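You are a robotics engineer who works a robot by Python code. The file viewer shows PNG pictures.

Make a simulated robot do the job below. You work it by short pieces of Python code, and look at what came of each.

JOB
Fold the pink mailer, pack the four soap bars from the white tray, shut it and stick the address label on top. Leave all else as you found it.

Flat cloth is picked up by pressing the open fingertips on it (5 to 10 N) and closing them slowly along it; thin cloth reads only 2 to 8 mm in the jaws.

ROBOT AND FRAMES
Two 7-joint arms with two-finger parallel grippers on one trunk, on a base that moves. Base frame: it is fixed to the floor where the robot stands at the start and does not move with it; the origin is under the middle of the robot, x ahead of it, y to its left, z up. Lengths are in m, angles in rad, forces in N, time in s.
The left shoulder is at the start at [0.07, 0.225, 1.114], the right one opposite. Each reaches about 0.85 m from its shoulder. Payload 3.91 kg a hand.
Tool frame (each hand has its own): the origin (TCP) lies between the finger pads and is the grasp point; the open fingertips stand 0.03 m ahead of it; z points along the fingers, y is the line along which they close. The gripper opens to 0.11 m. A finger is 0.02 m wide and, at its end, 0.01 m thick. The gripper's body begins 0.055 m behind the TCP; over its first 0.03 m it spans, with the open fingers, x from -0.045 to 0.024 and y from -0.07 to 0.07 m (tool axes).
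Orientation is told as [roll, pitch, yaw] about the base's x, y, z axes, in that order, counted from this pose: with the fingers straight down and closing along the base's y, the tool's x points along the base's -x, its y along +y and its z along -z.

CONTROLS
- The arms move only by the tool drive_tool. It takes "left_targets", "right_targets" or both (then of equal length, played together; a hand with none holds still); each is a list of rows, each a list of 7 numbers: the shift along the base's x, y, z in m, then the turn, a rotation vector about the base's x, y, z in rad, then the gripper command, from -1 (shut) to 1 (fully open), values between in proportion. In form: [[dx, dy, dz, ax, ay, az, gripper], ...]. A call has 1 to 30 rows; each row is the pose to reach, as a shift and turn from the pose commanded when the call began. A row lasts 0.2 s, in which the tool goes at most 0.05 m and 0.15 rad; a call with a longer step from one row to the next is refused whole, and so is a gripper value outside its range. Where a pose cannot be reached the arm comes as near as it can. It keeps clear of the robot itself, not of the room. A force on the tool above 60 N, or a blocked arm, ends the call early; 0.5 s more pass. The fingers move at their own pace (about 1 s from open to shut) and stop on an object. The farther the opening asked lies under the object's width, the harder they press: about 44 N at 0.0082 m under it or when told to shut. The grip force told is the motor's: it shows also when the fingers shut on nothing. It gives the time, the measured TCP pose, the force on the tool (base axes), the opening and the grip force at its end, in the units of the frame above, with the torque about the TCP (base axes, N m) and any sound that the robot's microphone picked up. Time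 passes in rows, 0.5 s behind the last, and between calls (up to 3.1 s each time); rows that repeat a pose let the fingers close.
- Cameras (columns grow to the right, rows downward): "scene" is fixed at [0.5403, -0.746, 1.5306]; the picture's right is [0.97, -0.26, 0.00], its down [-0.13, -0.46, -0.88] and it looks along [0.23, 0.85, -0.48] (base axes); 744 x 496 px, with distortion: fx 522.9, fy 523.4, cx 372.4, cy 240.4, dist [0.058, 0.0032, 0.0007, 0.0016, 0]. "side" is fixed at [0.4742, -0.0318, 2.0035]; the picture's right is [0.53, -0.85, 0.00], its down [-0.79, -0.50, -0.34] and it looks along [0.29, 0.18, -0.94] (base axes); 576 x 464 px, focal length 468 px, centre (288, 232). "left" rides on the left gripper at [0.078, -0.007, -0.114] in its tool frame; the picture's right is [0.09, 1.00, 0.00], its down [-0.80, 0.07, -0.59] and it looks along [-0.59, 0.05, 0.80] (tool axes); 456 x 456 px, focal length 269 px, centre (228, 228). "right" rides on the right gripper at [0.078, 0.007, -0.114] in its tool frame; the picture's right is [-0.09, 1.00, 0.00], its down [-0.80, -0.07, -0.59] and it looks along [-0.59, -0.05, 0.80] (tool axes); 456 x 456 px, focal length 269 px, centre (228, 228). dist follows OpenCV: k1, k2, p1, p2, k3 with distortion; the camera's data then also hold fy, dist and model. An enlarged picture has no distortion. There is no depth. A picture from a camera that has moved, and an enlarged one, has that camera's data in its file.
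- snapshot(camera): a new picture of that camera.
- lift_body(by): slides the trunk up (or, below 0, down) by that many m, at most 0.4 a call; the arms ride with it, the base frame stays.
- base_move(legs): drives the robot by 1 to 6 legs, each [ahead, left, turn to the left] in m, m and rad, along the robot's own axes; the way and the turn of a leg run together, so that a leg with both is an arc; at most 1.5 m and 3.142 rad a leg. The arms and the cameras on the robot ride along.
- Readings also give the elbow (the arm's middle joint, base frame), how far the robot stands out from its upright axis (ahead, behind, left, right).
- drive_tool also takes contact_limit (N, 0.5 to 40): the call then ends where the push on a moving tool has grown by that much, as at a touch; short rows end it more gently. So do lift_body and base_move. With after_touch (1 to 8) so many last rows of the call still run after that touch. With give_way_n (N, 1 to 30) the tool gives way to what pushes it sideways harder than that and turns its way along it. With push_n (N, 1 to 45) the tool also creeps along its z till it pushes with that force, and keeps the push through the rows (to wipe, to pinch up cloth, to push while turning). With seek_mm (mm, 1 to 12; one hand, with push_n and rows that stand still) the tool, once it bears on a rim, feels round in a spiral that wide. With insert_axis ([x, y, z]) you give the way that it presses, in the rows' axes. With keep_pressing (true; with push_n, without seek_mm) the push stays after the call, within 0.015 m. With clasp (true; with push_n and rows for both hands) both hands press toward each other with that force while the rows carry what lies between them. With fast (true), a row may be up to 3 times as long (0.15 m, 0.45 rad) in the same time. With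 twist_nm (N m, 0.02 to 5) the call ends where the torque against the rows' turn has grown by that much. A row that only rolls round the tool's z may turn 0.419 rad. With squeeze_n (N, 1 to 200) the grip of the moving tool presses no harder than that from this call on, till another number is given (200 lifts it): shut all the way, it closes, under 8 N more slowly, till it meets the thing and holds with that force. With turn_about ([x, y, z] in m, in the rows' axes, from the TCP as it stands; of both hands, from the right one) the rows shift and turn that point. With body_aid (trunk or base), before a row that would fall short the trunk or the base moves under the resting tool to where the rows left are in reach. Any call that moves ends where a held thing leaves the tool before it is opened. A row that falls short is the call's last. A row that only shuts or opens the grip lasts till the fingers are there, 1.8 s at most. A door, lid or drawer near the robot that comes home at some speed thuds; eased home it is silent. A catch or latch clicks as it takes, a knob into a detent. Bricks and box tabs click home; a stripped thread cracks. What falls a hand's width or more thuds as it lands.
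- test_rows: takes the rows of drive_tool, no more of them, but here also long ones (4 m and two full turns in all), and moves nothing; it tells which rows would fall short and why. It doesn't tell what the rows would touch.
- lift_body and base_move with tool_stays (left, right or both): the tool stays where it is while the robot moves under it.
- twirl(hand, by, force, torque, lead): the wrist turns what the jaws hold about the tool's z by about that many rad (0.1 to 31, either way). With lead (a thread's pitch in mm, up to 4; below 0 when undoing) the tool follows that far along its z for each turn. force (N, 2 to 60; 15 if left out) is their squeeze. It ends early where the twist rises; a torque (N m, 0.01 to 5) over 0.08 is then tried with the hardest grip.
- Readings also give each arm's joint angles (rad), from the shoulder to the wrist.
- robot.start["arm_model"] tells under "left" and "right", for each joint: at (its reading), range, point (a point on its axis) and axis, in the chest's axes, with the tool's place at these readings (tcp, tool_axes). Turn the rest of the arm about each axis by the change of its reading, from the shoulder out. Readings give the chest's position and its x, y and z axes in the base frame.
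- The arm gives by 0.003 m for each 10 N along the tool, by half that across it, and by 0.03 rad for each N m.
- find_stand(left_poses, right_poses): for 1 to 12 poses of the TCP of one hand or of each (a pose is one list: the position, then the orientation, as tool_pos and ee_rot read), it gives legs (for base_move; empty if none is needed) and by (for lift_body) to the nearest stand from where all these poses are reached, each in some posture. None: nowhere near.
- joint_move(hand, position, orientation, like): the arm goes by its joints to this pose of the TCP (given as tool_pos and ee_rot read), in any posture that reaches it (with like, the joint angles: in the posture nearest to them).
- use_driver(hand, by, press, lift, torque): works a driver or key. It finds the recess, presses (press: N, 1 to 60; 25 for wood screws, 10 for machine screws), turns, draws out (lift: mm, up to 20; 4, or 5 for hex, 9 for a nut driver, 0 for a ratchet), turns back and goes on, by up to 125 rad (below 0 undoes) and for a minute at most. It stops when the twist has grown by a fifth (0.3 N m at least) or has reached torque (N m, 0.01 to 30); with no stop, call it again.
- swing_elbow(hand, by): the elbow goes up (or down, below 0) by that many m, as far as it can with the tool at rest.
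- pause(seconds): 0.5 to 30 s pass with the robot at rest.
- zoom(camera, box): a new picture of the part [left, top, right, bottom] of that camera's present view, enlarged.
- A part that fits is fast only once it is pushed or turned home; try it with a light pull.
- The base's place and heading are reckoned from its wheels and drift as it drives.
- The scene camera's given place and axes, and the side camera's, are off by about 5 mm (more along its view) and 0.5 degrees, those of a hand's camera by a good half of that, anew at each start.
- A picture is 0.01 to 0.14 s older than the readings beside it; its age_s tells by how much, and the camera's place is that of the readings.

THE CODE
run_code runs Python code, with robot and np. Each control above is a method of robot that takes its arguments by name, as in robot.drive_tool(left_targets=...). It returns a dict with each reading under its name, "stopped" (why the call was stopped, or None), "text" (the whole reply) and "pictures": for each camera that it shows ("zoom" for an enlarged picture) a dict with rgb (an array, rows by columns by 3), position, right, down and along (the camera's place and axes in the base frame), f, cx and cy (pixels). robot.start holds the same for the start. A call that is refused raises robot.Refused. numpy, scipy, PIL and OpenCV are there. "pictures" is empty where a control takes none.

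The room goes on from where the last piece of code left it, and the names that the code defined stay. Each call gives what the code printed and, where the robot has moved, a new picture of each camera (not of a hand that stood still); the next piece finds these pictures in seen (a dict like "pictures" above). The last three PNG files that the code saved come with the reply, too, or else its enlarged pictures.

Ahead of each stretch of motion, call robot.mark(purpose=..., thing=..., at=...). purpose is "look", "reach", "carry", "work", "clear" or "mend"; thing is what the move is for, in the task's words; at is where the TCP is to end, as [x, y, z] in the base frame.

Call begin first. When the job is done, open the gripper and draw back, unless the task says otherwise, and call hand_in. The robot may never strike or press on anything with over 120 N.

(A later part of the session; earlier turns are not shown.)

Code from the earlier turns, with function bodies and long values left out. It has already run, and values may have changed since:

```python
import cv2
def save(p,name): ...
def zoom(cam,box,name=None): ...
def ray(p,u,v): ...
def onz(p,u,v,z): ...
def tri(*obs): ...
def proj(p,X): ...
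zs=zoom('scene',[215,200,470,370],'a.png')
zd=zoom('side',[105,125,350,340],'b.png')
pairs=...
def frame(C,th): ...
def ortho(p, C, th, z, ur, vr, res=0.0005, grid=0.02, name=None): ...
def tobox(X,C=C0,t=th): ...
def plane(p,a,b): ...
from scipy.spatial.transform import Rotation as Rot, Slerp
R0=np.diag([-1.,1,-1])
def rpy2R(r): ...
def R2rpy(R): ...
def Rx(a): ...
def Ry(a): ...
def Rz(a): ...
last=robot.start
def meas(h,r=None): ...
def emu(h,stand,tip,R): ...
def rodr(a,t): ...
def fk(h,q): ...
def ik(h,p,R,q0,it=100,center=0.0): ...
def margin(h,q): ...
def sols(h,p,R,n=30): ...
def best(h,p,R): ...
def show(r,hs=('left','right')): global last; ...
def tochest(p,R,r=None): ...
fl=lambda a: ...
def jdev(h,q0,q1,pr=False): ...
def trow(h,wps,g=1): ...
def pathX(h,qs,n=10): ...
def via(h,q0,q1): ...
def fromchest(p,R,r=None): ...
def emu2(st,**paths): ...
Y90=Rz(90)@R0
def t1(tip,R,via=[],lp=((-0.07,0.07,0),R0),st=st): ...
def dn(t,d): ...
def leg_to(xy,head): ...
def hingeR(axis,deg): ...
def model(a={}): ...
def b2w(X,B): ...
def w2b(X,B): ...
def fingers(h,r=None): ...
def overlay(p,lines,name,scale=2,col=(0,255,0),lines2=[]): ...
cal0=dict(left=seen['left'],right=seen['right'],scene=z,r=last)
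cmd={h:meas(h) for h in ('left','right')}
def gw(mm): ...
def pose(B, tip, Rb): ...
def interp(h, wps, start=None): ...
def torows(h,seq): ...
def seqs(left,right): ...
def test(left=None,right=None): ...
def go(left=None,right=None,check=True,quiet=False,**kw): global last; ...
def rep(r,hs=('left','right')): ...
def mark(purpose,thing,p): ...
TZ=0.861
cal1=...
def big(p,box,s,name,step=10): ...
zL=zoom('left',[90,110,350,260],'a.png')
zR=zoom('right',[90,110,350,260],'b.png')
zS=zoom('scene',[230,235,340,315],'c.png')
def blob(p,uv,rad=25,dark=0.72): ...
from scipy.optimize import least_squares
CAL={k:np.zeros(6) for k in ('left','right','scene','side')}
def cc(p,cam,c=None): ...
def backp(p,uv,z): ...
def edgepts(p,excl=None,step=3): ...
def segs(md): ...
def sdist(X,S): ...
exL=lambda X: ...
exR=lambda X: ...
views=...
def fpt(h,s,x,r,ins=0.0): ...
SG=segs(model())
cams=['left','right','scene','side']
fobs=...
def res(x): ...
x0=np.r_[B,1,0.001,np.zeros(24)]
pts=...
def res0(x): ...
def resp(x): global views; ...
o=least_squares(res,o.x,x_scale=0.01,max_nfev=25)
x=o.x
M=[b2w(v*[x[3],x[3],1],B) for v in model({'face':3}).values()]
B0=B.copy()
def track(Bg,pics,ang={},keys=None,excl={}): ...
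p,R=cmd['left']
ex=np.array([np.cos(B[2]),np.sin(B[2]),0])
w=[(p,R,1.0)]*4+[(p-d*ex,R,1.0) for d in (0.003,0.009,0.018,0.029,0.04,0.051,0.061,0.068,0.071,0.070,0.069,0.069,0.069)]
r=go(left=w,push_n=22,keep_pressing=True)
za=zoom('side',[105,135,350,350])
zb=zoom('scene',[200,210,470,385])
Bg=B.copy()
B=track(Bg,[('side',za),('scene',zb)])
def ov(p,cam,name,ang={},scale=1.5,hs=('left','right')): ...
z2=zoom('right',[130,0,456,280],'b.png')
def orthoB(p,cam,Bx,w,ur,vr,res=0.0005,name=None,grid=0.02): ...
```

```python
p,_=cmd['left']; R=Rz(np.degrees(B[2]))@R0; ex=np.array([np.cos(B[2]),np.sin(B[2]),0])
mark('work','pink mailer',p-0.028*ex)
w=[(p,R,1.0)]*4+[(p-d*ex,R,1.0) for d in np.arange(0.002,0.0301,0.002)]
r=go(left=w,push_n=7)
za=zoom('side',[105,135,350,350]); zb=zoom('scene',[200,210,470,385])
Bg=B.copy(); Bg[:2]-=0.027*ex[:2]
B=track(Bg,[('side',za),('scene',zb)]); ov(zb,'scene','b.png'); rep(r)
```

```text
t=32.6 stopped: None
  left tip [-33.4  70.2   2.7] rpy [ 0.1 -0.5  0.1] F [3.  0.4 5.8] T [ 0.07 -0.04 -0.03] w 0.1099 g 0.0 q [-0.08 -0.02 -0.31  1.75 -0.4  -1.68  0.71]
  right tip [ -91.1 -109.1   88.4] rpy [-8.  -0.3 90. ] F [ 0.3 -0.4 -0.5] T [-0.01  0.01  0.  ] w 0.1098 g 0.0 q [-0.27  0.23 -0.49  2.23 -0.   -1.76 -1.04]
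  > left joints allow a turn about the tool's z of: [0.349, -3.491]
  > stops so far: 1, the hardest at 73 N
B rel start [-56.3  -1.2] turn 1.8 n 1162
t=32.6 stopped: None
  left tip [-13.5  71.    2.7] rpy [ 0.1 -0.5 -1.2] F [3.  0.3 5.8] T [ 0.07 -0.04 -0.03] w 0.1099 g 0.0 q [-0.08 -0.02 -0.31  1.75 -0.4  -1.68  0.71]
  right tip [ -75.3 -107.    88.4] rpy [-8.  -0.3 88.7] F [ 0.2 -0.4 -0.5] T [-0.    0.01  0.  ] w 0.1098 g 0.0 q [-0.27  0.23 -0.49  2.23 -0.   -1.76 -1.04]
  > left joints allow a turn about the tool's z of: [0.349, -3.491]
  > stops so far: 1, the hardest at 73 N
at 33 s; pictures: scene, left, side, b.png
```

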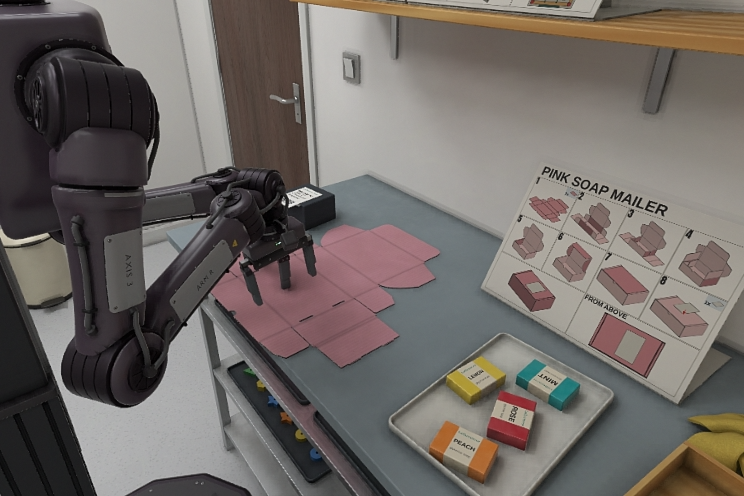

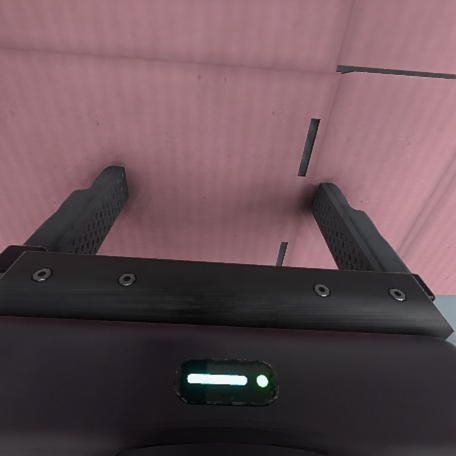

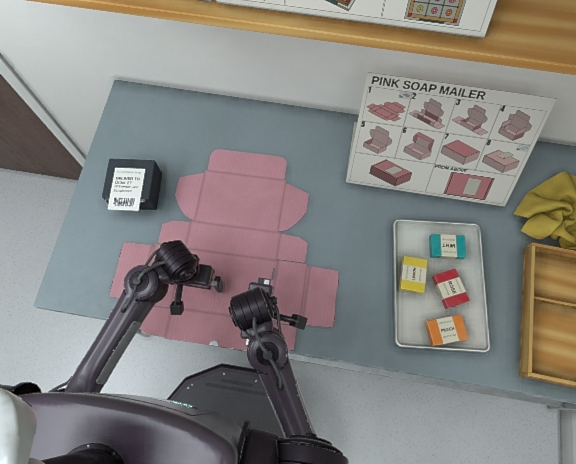

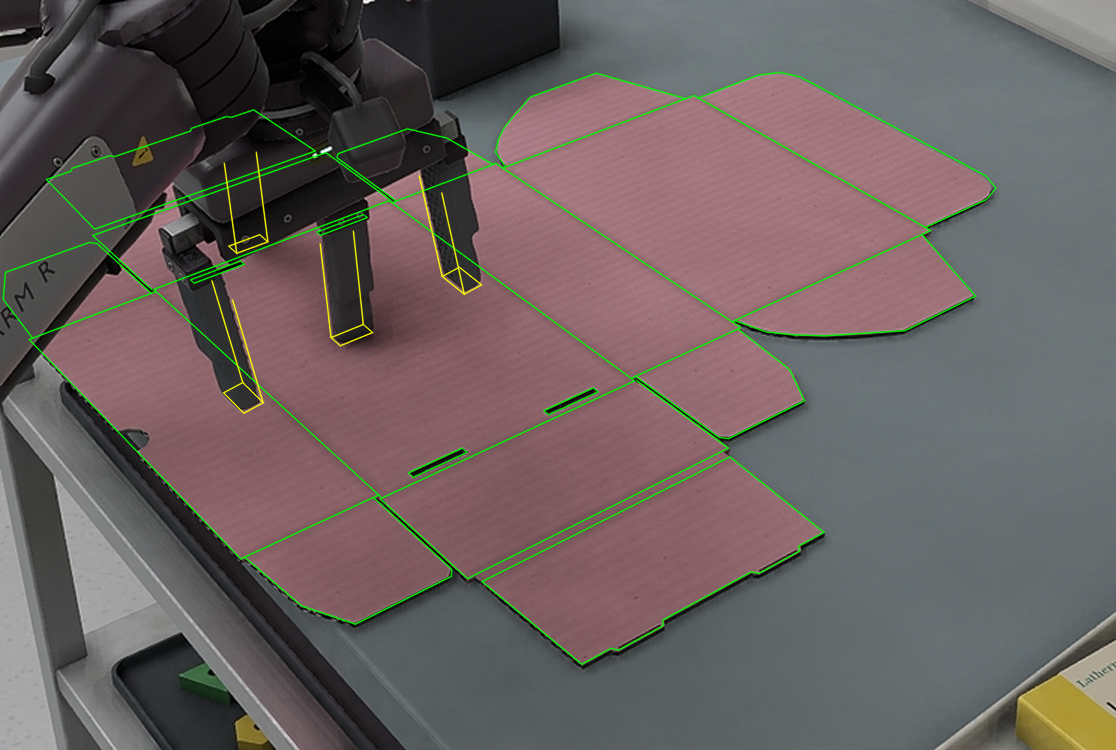

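```python
def padpose(pt,Rb,dirn,wmm=110,Bx=None):
    # pt: middle of the working pad's tip edge (box mm); dirn: rough direction in which that pad faces
    y=Rb[:,1]; s=1 if y@np.array(dirn,float)>0 else -1
    return pose(B if Bx is None else Bx,np.array(pt,float)+s*y*wmm/2,Rb)
def padnow(h,dirn):
    p,R=meas(h); Rb=Rz(-np.degrees(B[2]))@R; y=Rb[:,1]; s=1 if y@np.array(dirn,float)>0 else -1
    return w2b(p+0.03*R[:,2],B)-s*y*last[h+'_gripper_width']*500
p,R=cmd['left']; mark('work','pink mailer',p)
ex=np.array([np.cos(B[2]),np.sin(B[2]),0])
r=go(left=[(p+0.0005*ex,R,1.0)]*7,push_n=24,keep_pressing=True)
RF=Ry(-8)@Y90
mark('reach','front wall of the mailer',padpose((-151,-92,-6),RF,(1,0,0))[0])
r=go(right=[(*padpose((-160,-98,40),RF,(1,0,0)),1.0,0.025),(*padpose((-160,-92,8),RF,(1,0,0)),1.0,0.016),(*padpose((-157,-92,-6),RF,(1,0,0)),1.0,0.007)])
print(padnow('right',(1,0,0)))
r=go(right=[(*padpose((-147,-92,-6),RF,(1,0,0)),1.0,0.0008)],contact_limit=3)
print(padnow('right',(1,0,0)))
ov(zoom('right',[130,60,400,330]),'right','a.png',scale=2,hs=['right'])
```

```text
t=34.2 stopped: None
  left tip [-13.5  71.    2.5] rpy [ 0.1 -0.5 -1.2] F [ 0.1  2.1 22.7] T [ 0.14  0.1  -0.02] w 0.1099 g 0.0 q [-0.07 -0.02 -0.31  1.74 -0.4  -1.68  0.71]
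  right tip [ -75.7 -107.5   88.7] rpy [-8.  -0.3 88.7] F [ 0.3 -0.1  0.3] T [-0.   -0.01  0.04] w 0.1098 g 0.1 q [-0.26  0.22 -0.49  2.22 -0.   -1.76 -1.04]
  > left joints allow a turn about the tool's z of: [0.524, -3.491]
  > stops so far: 1, the hardest at 73 N
t=36.9 stopped: None
  left tip [-13.5  71.    2.5] rpy [ 0.1 -0.5 -1.2] F [-1.4  2.1 22.8] T [ 0.1   0.14 -0.07] w 0.1099 g 0.1 q [-0.07 -0.02 -0.31  1.74 -0.4  -1.68  0.71]
  right tip [-105.1  -91.8    1.5] rpy [-8.  -0.2 89.9] F [-0.5  0.6  0.3] T [-0.01 -0.    0.04] w 0.1098 g 0.1 q [-0.31  0.34 -0.6   2.06 -0.01 -1.5  -0.91]
  > right joints allow a turn about the tool's z of: [5.061, -3.142]
  > stops so far: 1, the hardest at 73 N
[-159.4725  -91.7072   -6.117 ]
t=40.3 stopped: stopped in row 13 (right hand): the force on the tool changed by as much as was asked; the commanded pose now lies on the row's line, as far along as the tool got
  left tip [-13.5  71.    2.5] rpy [ 0.1 -0.5 -1.2] F [-0.8  2.3 25.1] T [ 0.12  0.14 -0.09] w 0.1099 g 0.1 q [-0.07 -0.02 -0.31  1.74 -0.4  -1.68  0.71]
  right tip [-95.2 -90.3   2. ] rpy [-8.  -0.2 89.9] F [-0.4  0.6  0.1] T [-0.01  0.04 -0.01] w 0.1098 g 0.1 q [-0.3   0.31 -0.59  2.04 -0.02 -1.51 -0.92]
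  > right joints allow a turn about the tool's z of: [5.061, -3.142]
  > stops so far: 1, the hardest at 73 N
  > stopped in row 13 (right hand): the force on the tool changed by as much as was asked; the commanded pose now lies on the row's line, as far along as the tool got
[-149.5931  -90.2519   -5.617 ]
at 40 s; pictures: scene, right, side, a.png
```

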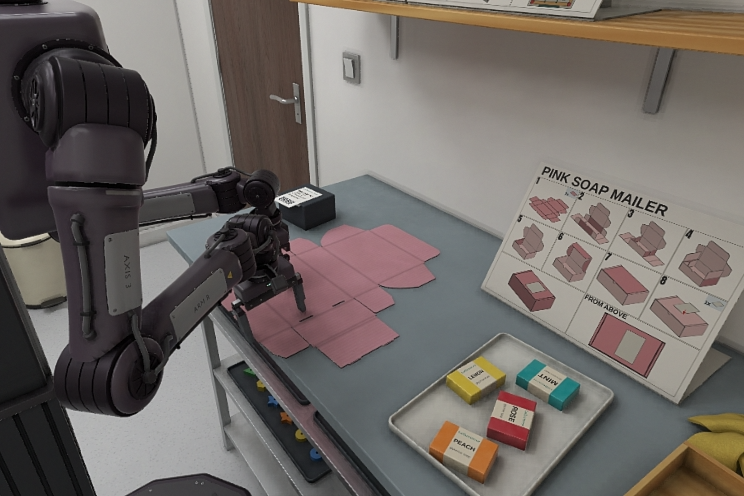

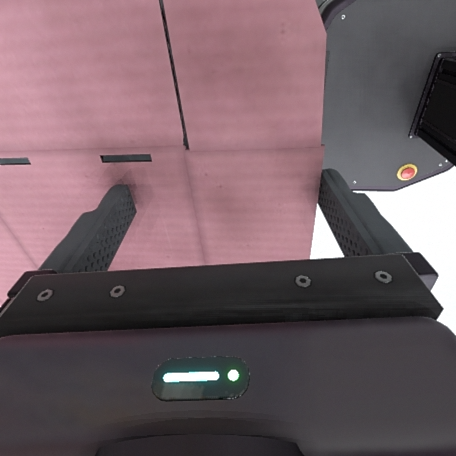

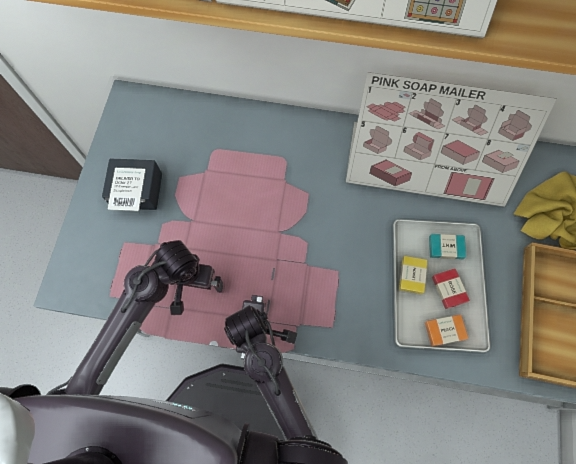

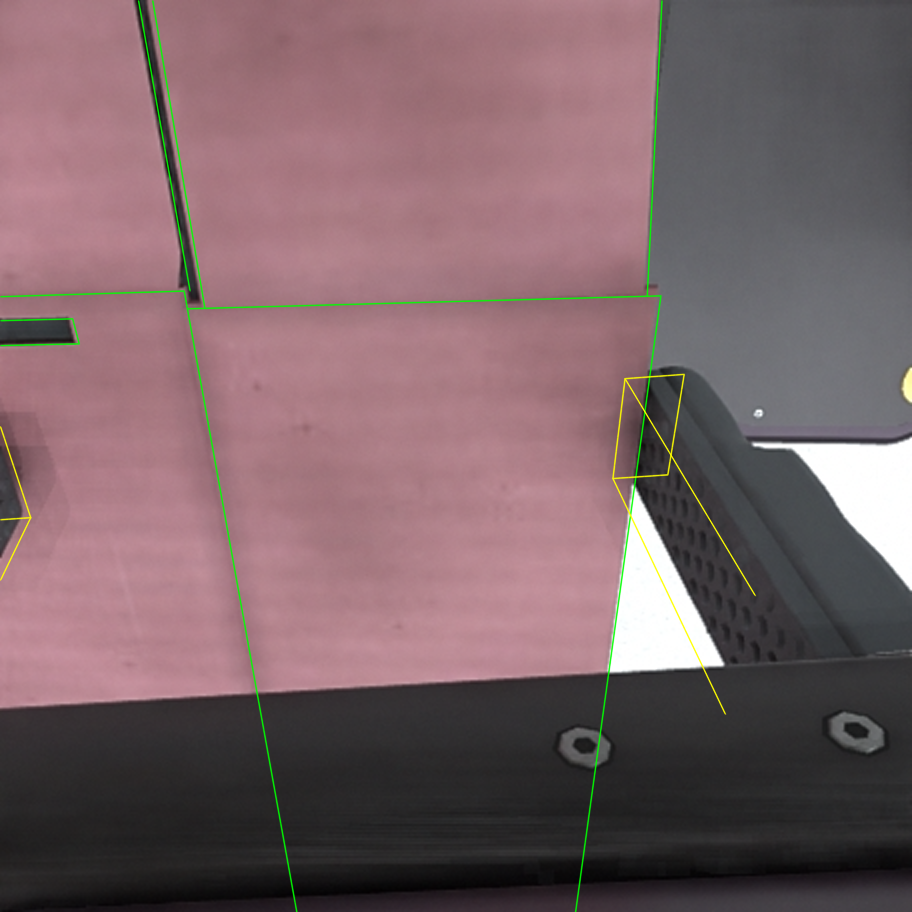

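```python
def arcF(al,rho=None,d=0):
    a=np.radians(al)
    if rho is None: return np.array([-77-75*np.cos(a)-1.5*np.sin(a)+2.4+d,-91,1.5+75*np.sin(a)-1.5*np.cos(a)-5.6-np.interp(al,[35,85],[0,8])])
    return np.array([-77-rho*np.cos(a)-1.5*np.sin(a)+1.5,-91,1.5+rho*np.sin(a)-1.5*np.cos(a)])
pts=[arcF(0,d=1.3),arcF(2,d=1.5),arcF(6,d=1.8),arcF(12,d=2),arcF(19,d=2.3),arcF(27,d=2.5),arcF(35,d=2.5),arcF(44,d=2.5),arcF(53,d=2),arcF(62,d=2),arcF(71,d=1),arcF(80,d=0),arcF(89,62),arcF(97,62),arcF(103,62),arcF(105,62)]+[arcF(105,62)]*3
mark('work','front wall of the mailer',padpose(pts[-1],RF,(1,0,0))[0])
r=go(right=[(*padpose(q,RF,(1,0,0)),1.0) for q in pts])
print(padnow('right',(1,0,0)),pts[-1])
ov(zoom('scene',[200,230,380,370]),'scene','a.png',{'F':105},hs=['right'])
```

```text
t=44.2 stopped: None
  left tip [-12.   70.6   1.4] rpy [ 0.  -0.7 -0.8] F [ 0.4 -0.1 24.3] T [0.12 0.13 0.25] w 0.1099 g 0.0 q [-0.07 -0.02 -0.32  1.74 -0.39 -1.68  0.72]
  right tip [ -6.6 -92.6  71.3] rpy [-8.   0.1 89.7] F [-3.2  0.1  2.9] T [ 0.04  0.24 -0.03] w 0.1098 g 0.1 q [-0.08  0.09 -0.44  1.98 -0.06 -1.74 -1.08]
  > right joints allow a turn about the tool's z of: [0.698, -2.269]
  > stops so far: 1, the hardest at 73 N
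[-60.9488 -92.3686  63.6327] [-60.9021 -91.      61.7756]
at 44 s; pictures: scene, right, side, a.png
```

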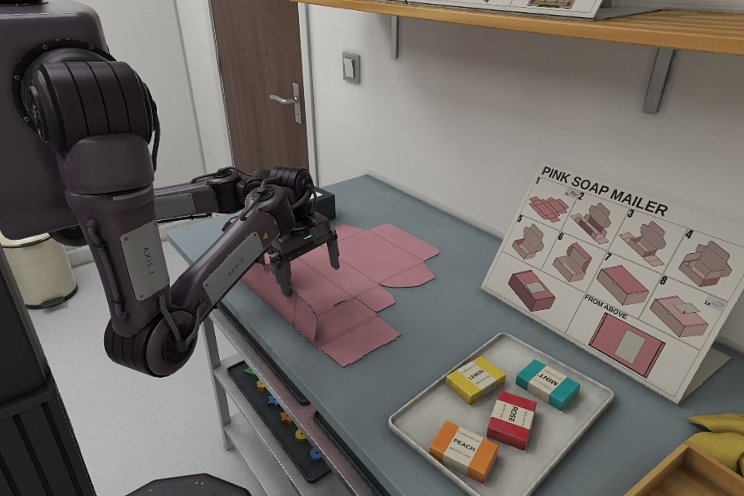

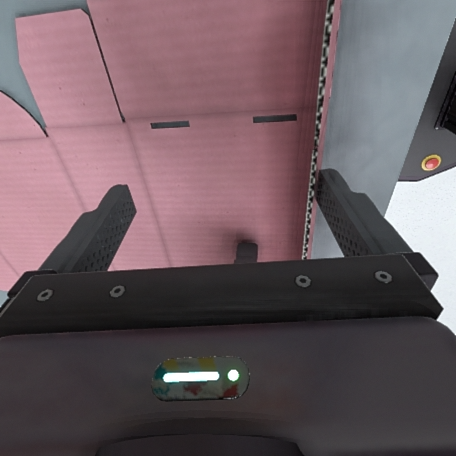

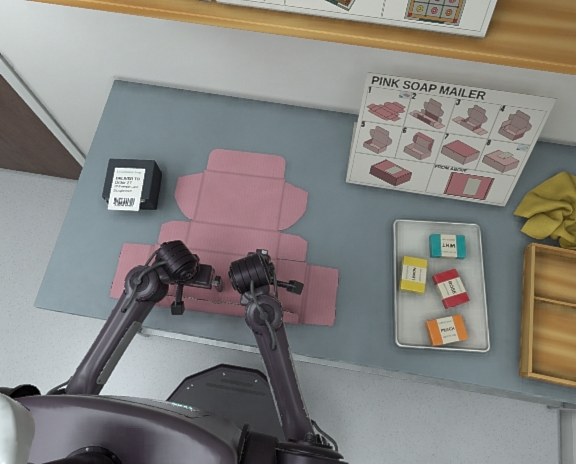

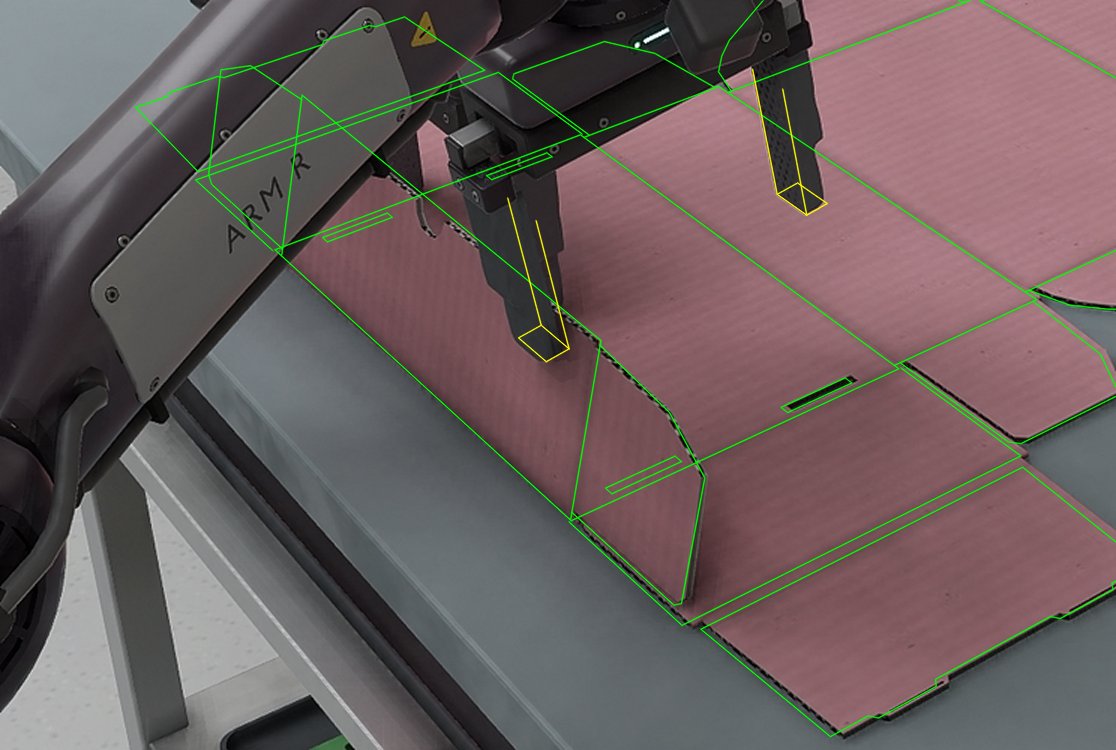

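```python
mark('clear','front wall of the mailer',padpose((-98,-91,64),RF,(1,0,0))[0])
r=go(right=[(*padpose((-98,-91,64),RF,(1,0,0)),1.0,0.012)]+[(*padpose((-98,-91,64),RF,(1,0,0)),1.0)]*2)
za=zoom('side',[105,135,350,350]); zb=zoom('scene',[200,210,470,385])
B=track(B,[('side',za),('scene',zb)],{'F':85})
z=zoom('scene',[230,255,370,370]); ov(z,'scene','a.png',{'F':85},hs=['right'])
ov(r['pictures']['right'],'right','b.png',{'F':85},hs=['right'],scale=2)
```

```text
t=45.5 stopped: None
  left tip [-12.   70.6   1.4] rpy [ 0.  -0.7 -0.8] F [ 0.6 -0.1 23.9] T [0.13 0.1  0.23] w 0.1099 g 0.1 q [-0.07 -0.02 -0.32  1.74 -0.4  -1.68  0.72]
  right tip [-43.9 -92.5  70.5] rpy [-8.4  0.1 89.9] F [-1.1  0.4  0. ] T [-0.04  0.03  0.03] w 0.1098 g 0.1 q [-0.17  0.17 -0.49  2.09 -0.06 -1.73 -1.02]
  > right joints allow a turn about the tool's z of: [0.524, -2.443]
  > stops so far: 1, the hardest at 73 N
B rel start [-54.9  -1.6] turn 2.43 n 928
Traceback (most recent call last):
  File "code32", line 7, in <module>
    ov(r['pictures']['right'],'right','b.png',{'F':85},hs=['right'],scale=2)
       ~~~~~~~~~~~~~^^^^^^^^^
KeyError: 'right'
at 46 s; pictures: scene, right, side, a.png
```

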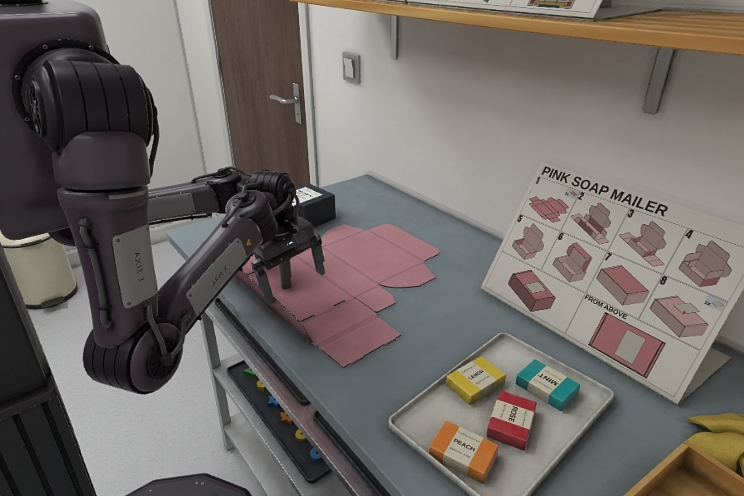

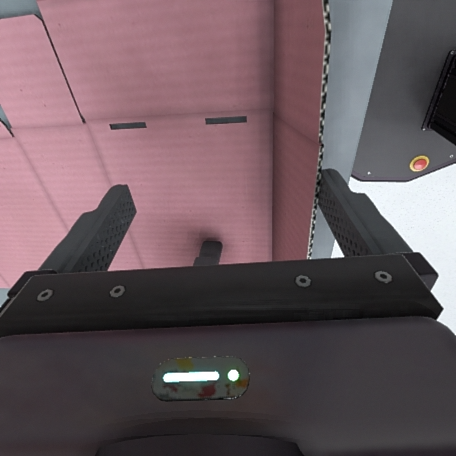

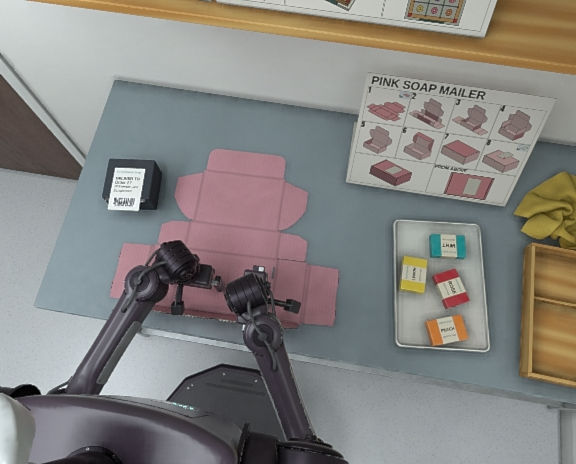

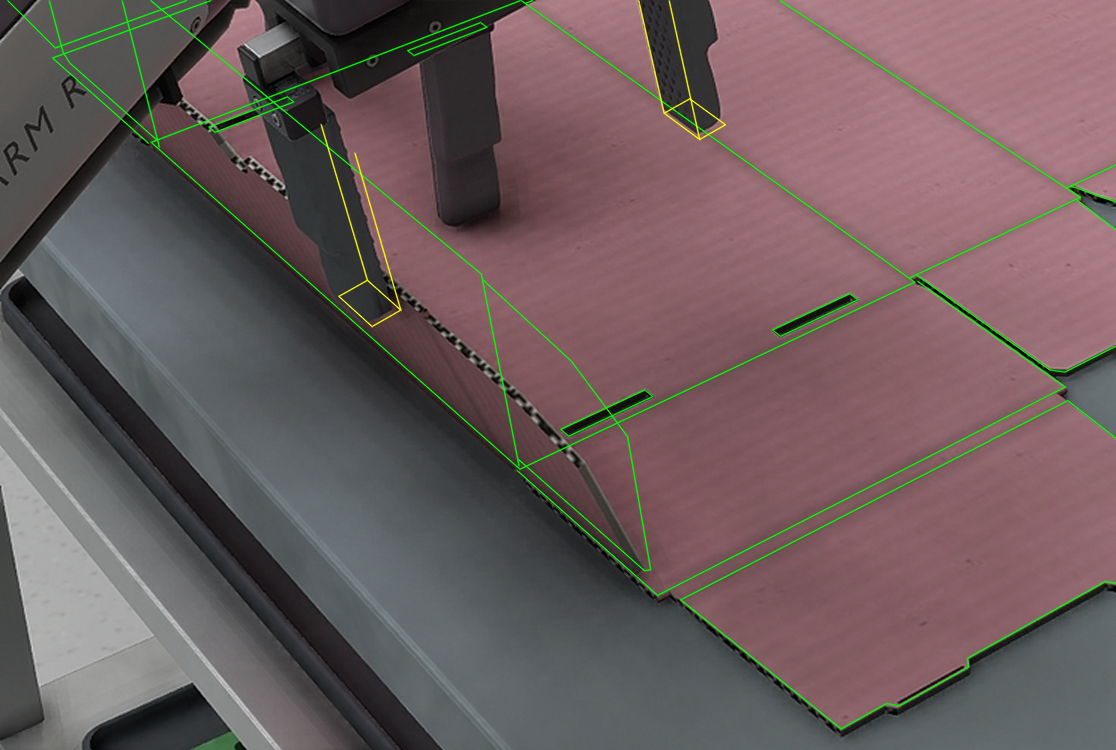

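```python
def snap(cam): return robot.snapshot(camera=cam)['pictures'][cam]
def fitang(p,cam,uv,key,idx,name,ang={},rng=(-120,200)):
    # angle of crease `name` at which vertex idx of panel `key` falls on pixel uv
    q=cc(p,cam); A=np.arange(rng[0],rng[1],0.5); P_=np.array([model(dict(ang,**{name:a}))[key][idx] for a in A]); e=np.linalg.norm(proj(q,b2w(P_,B))-uv,axis=1); return A[e.argmin()],round(e.min(),1)
print(fitang(z,'scene',(582/1.5,462/1.5),'eFR',3,'F',rng=(0,180)))
mark('clear','front wall of the mailer',padpose((-128,-91,56),RF,(1,0,0))[0])
r=go(right=[(*padpose((-128,-91,56),RF,(1,0,0)),1.0,0.012)]+[(*padpose((-128,-91,56),RF,(1,0,0)),1.0)]*2)
z=zoom('scene',[230,255,370,370]); ov(z,'scene','a.png',{'F':56},hs=['right'])
ov(snap('right'),'right','b.png',{'F':56},hs=['right'],scale=2)
```

```text
(np.float64(71.5), np.float64(3.1))
t=46.6 stopped: None
  left tip [-12.6  71.3   1.4] rpy [ 0.  -0.7 -1.4] F [ 0.5 -0.  24.5] T [0.13 0.16 0.26] w 0.1099 g 0.1 q [-0.07 -0.02 -0.32  1.74 -0.4  -1.68  0.72]
  right tip [-75.1 -92.4  62.1] rpy [-8.5  0.1 89.8] F [ 0.1 -0.4  0.7] T [0.02 0.02 0.01] w 0.1098 g 0.0 q [-0.25  0.23 -0.52  2.14 -0.06 -1.69 -0.98]
  > right joints allow a turn about the tool's z of: [0.524, -2.443]
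  > stops so far: 1, the hardest at 73 N
at 47 s; pictures: scene, right, side, a.png, b.png
```

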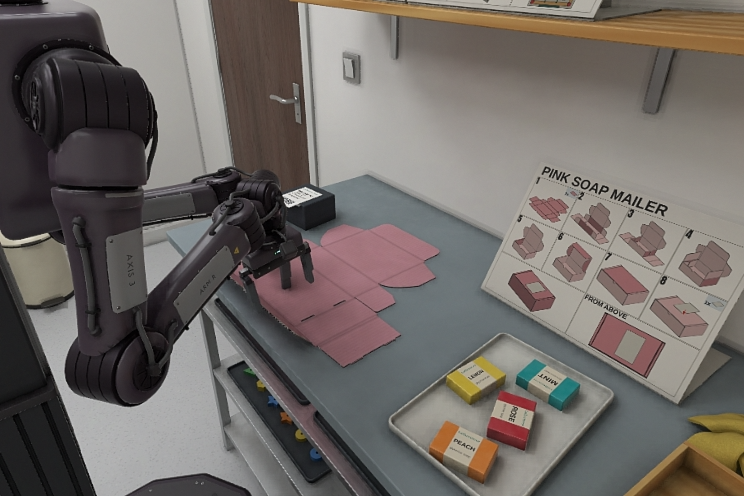

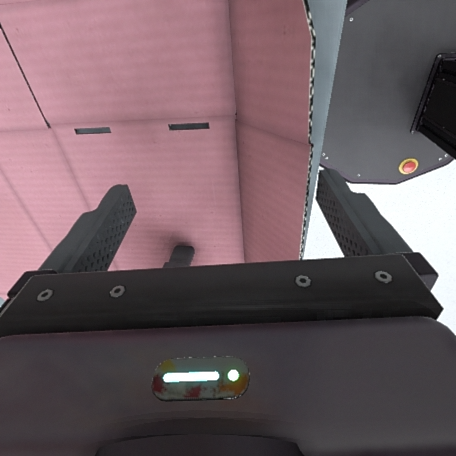

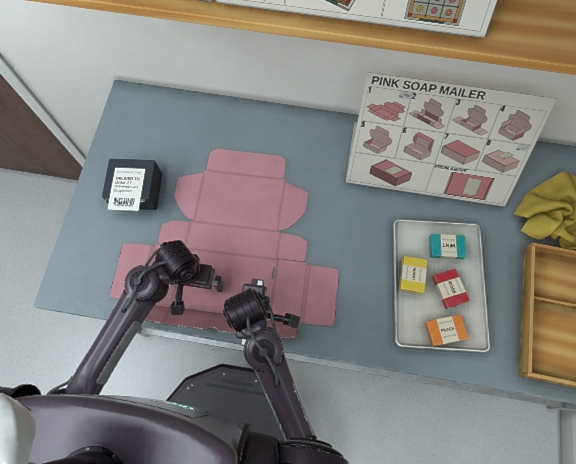

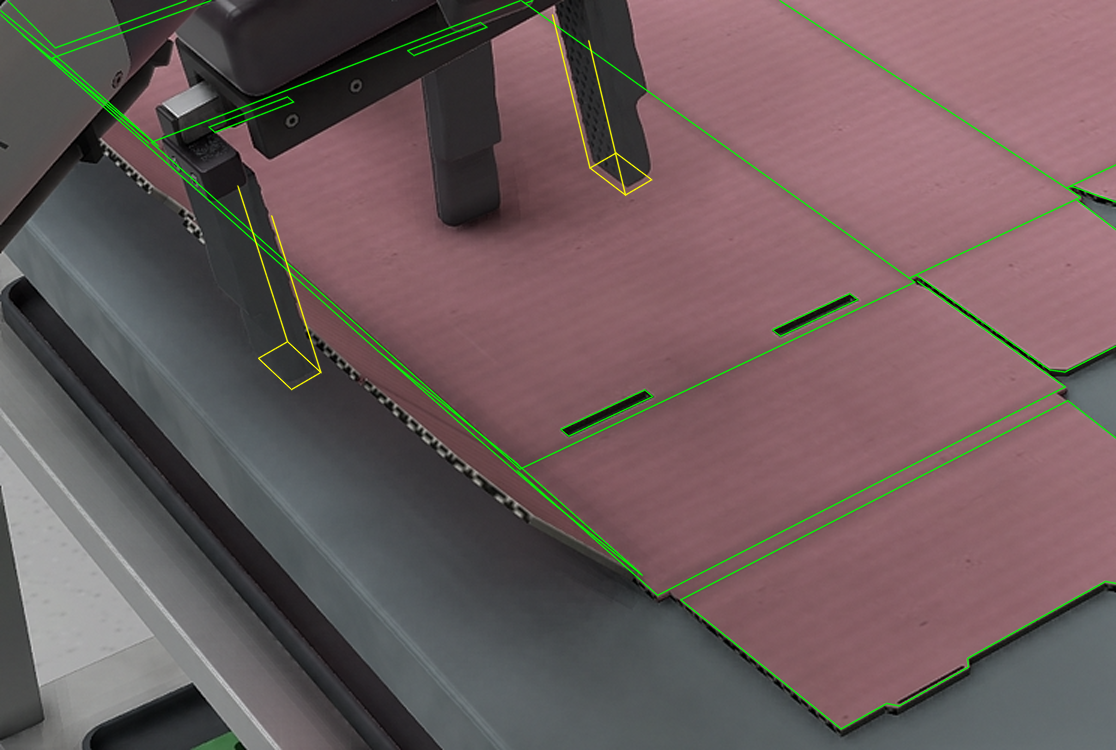

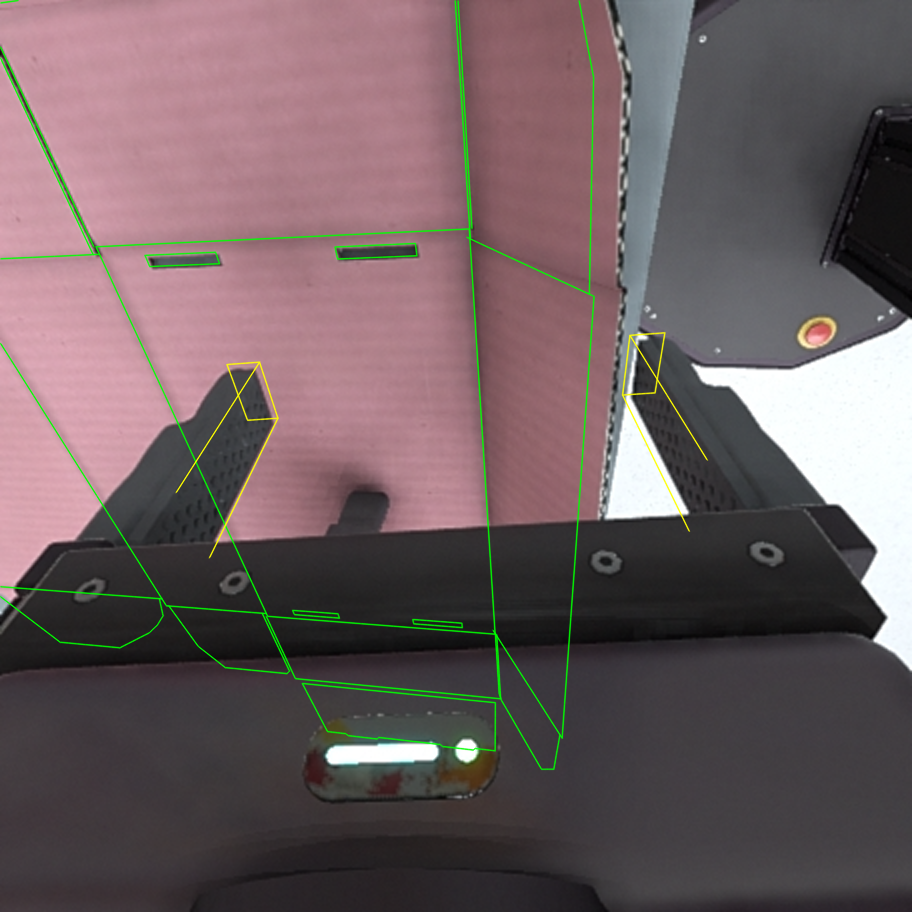

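```python
def hold(h,tip,Rb,g=1.0,n=24,rows=7):
    return go(**{h:[(*pose(B,tip,Rb),g)]*rows},push_n=n,keep_pressing=True,quiet=True)
cmd['left']=meas('left')
mark('reach','pink mailer',pose(B,(15,70,3),R0)[0])
r=go(left=[(*pose(B,(-12,71,11),R0),1.0),(*pose(B,(-4,71,13),R0),1.0),(*pose(B,(10,70,12),R0),1.0),(*pose(B,(15,70,7),R0),1.0),(*pose(B,(15,70,3.5),R0),1.0)],
     right=[(*padpose((-146,-91,46),RF,(1,0,0)),1.0,0.006)])
mark('work','pink mailer',pose(B,(15,70,3),R0)[0])
r=hold('left',(15,70,2.5),R0); rep(r)
za=zoom('side',[105,135,350,350]); zb=zoom('scene',[200,210,470,385])
B=track(B,[('side',za),('scene',zb)],{'F':45})
z=zoom('scene',[230,255,370,370]); ov(z,'scene','a.png',{'F':45},hs=['right'])
ov(snap('right'),'right','b.png',{'F':45},hs=['right'],scale=2)
```

```text
t=48.6 stopped: None
  left tip [11.9 70.9  2.2] rpy [ 0.   0.6 -0.5] F [-8.1  2.3 20. ] T [-0.1   0.17 -0.04] w 0.1099 g 0.0 q [ 0.01 -0.05 -0.28  1.65 -0.38 -1.69  0.69]
  right tip [-88.5 -92.4  53.6] rpy [-8.5  0.1 89.8] F [-0.   0.2  1. ] T [-0.01  0.02  0.04] w 0.1098 g 0.0 q [-0.28  0.27 -0.55  2.15 -0.06 -1.65 -0.95]
  > left joints allow a turn about the tool's z of: [0.524, -3.665]
  > right joints allow a turn about the tool's z of: [0.698, -2.618]
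  > stops so far: 1, the hardest at 73 N
t=50.2 stopped: None
  left tip [12.  71.   2.2] rpy [ 0.1  0.3 -0.4] F [-7.   4.2 25.2] T [-0.01  0.16 -0.07] w 0.1099 g 0.2 q [ 0.01 -0.05 -0.28  1.65 -0.38 -1.69  0.69]
  right tip [-90.9 -92.9  52.6] rpy [-8.5  0.1 89.8] F [-0.1 -0.5 -0.3] T [0.01 0.   0.02] w 0.1098 g 0.2 q [-0.28  0.27 -0.55  2.16 -0.06 -1.65 -0.95]
  > left joints allow a turn about the tool's z of: [0.524, -3.665]
  > stops so far: 1, the hardest at 73 N
B rel start [-49.4  -1.8] turn 2.18 n 916
at 50 s; pictures: scene, right, left, side, a.png, b.png
```

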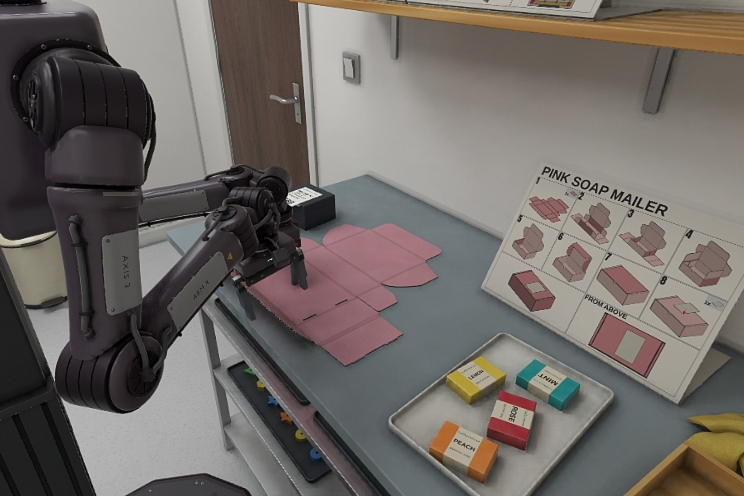

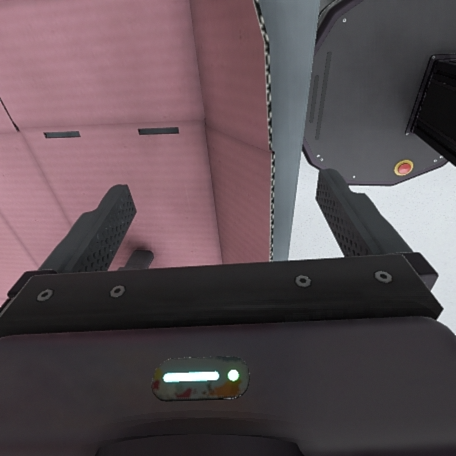

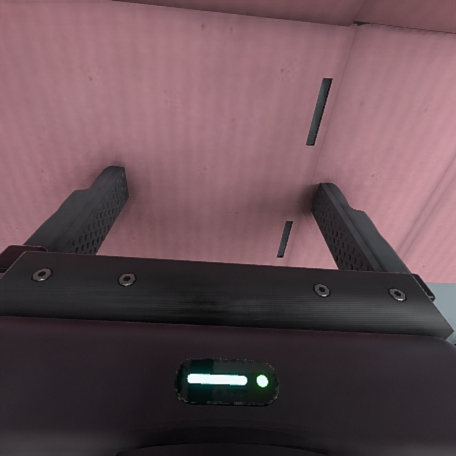

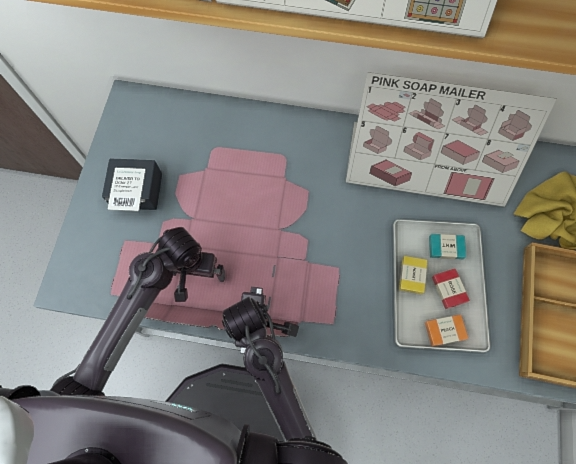

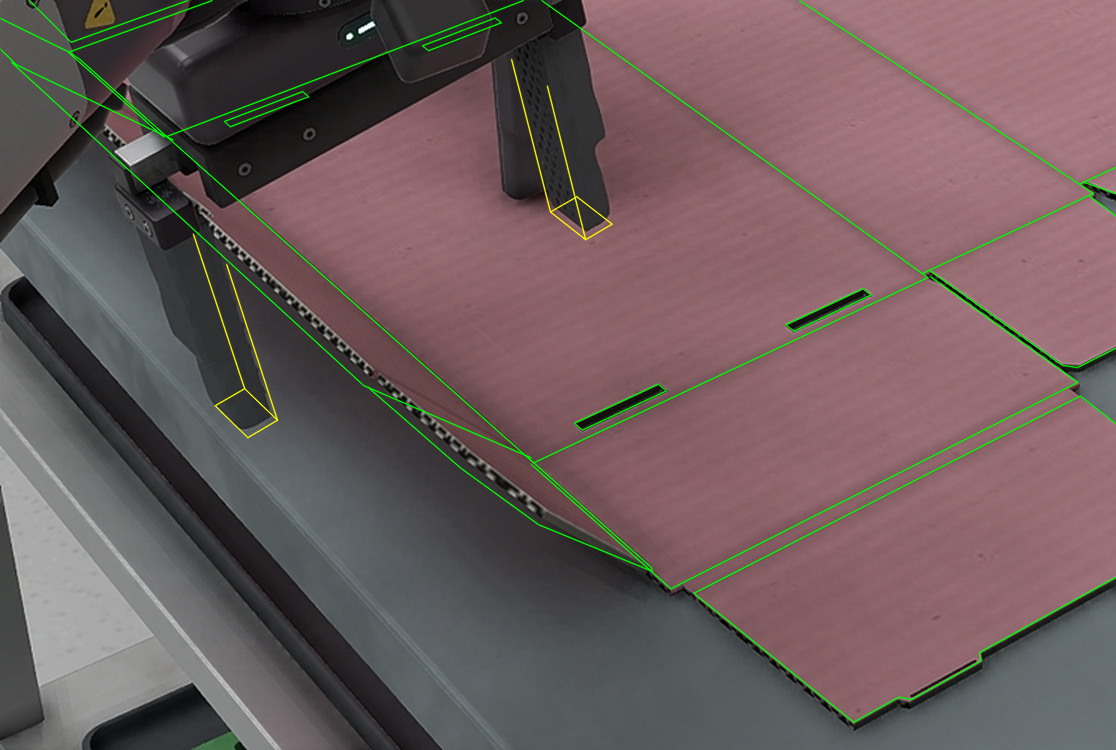

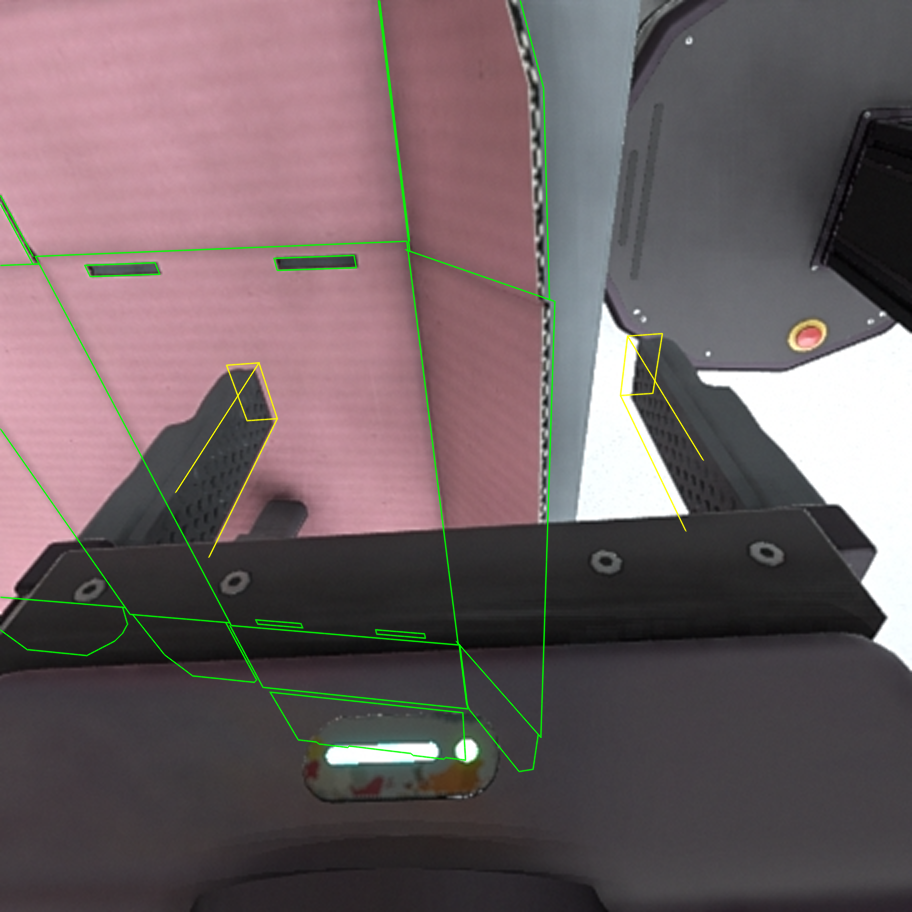

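```python
def sync(h):
    # commanded pose = measured pose plus the arm's give under the present load
    p,R=meas(h); F=np.array(last[h+'_ft_force']); z=R[:,2]; Fz=F@z
    cmd[h]=(p-(0.0003*Fz*z+0.00015*(F-Fz*z))*(np.linalg.norm(F)>2.5),R)
sync('left'); print(w2b(meas('left')[0],B))
pts=[np.array([-132,-91,48.]),arcF(55,d=0),arcF(66,d=0),arcF(78,d=0)]+[arcF(a,61) for a in (90,102,114,125,135,143,148,150)]+[arcF(150,61)]*3
mark('work','front wall of the mailer',padpose(pts[-1],RF,(1,0,0))[0])
r=go(right=[(*padpose(q,RF,(1,0,0)),1.0) for q in pts]); print(padnow('right',(1,0,0)),pts[-1])
z=zoom('scene',[230,255,370,370]); ov(z,'scene','a.png',{'F':150},hs=['right'])
pts=[arcF(a,62) for a in (143,131,117,103,90,78)]+[np.array([-104,-91,62.]),np.array([-110,-91,61.])]
mark('clear','front wall of the mailer',padpose(pts[-1],RF,(1,0,0))[0])
r=go(right=[(*padpose(q,RF,(1,0,0)),1.0) for q in pts])
za=zoom('side',[105,135,350,350]); zb=zoom('scene',[200,210,470,385])
B=track(B,[('side',za),('scene',zb)],{'F':80})
z=zoom('scene',[230,255,370,370]); ov(z,'scene','b.png',{'F':80},hs=['right'])
ov(snap('right'),'right','c.png',{'F':80},hs=['right'],scale=2)
```

```text
[ 6.3849 71.3805 32.2   ]
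t=53.3 stopped: None
  left tip [ 6.8 69.5  1.9] rpy [-0.   0.1  0.2] F [-3.7  1.5 24.3] T [-0.07  0.11  0.07] w 0.1099 g 0.2 q [ 0.02 -0.05 -0.29  1.64 -0.38 -1.68  0.7 ]
  right tip [ 29.3 -92.9  43.4] rpy [-7.2  0.  90.1] F [-7.3 -2.9  8.2] T [-0.04  0.69  0.08] w 0.1098 g 0.0 q [ 0.04  0.02 -0.38  1.76 -0.1  -1.68 -1.13]
  > right joints allow a turn about the tool's z of: [1.047, -2.793]
  > stops so far: 1, the hardest at 73 N
[-25.138  -93.059   36.5894] [-23.4225 -91.      33.299 ]
t=56.0 stopped: None
  left tip [ 7.  69.5  1.9] rpy [0.  0.2 0.1] F [-5.3  0.1 23.5] T [-0.05  0.11  0.11] w 0.1099 g 0.1 q [ 0.01 -0.05 -0.29  1.65 -0.38 -1.69  0.7 ]
  right tip [-53.8 -92.6  67. ] rpy [-8.4  0.  90.1] F [-0.3  0.   0.3] T [ 0.04  0.   -0.01] w 0.1098 g 0.1 q [-0.19  0.16 -0.47  2.09 -0.09 -1.72 -1.01]
  > right joints allow a turn about the tool's z of: [0.524, -2.443]
  > stops so far: 1, the hardest at 73 N
B rel start [-47.5  -2.3] turn 2.68 n 935
at 56 s; pictures: scene, right, side, a.png, b.png, c.png
```

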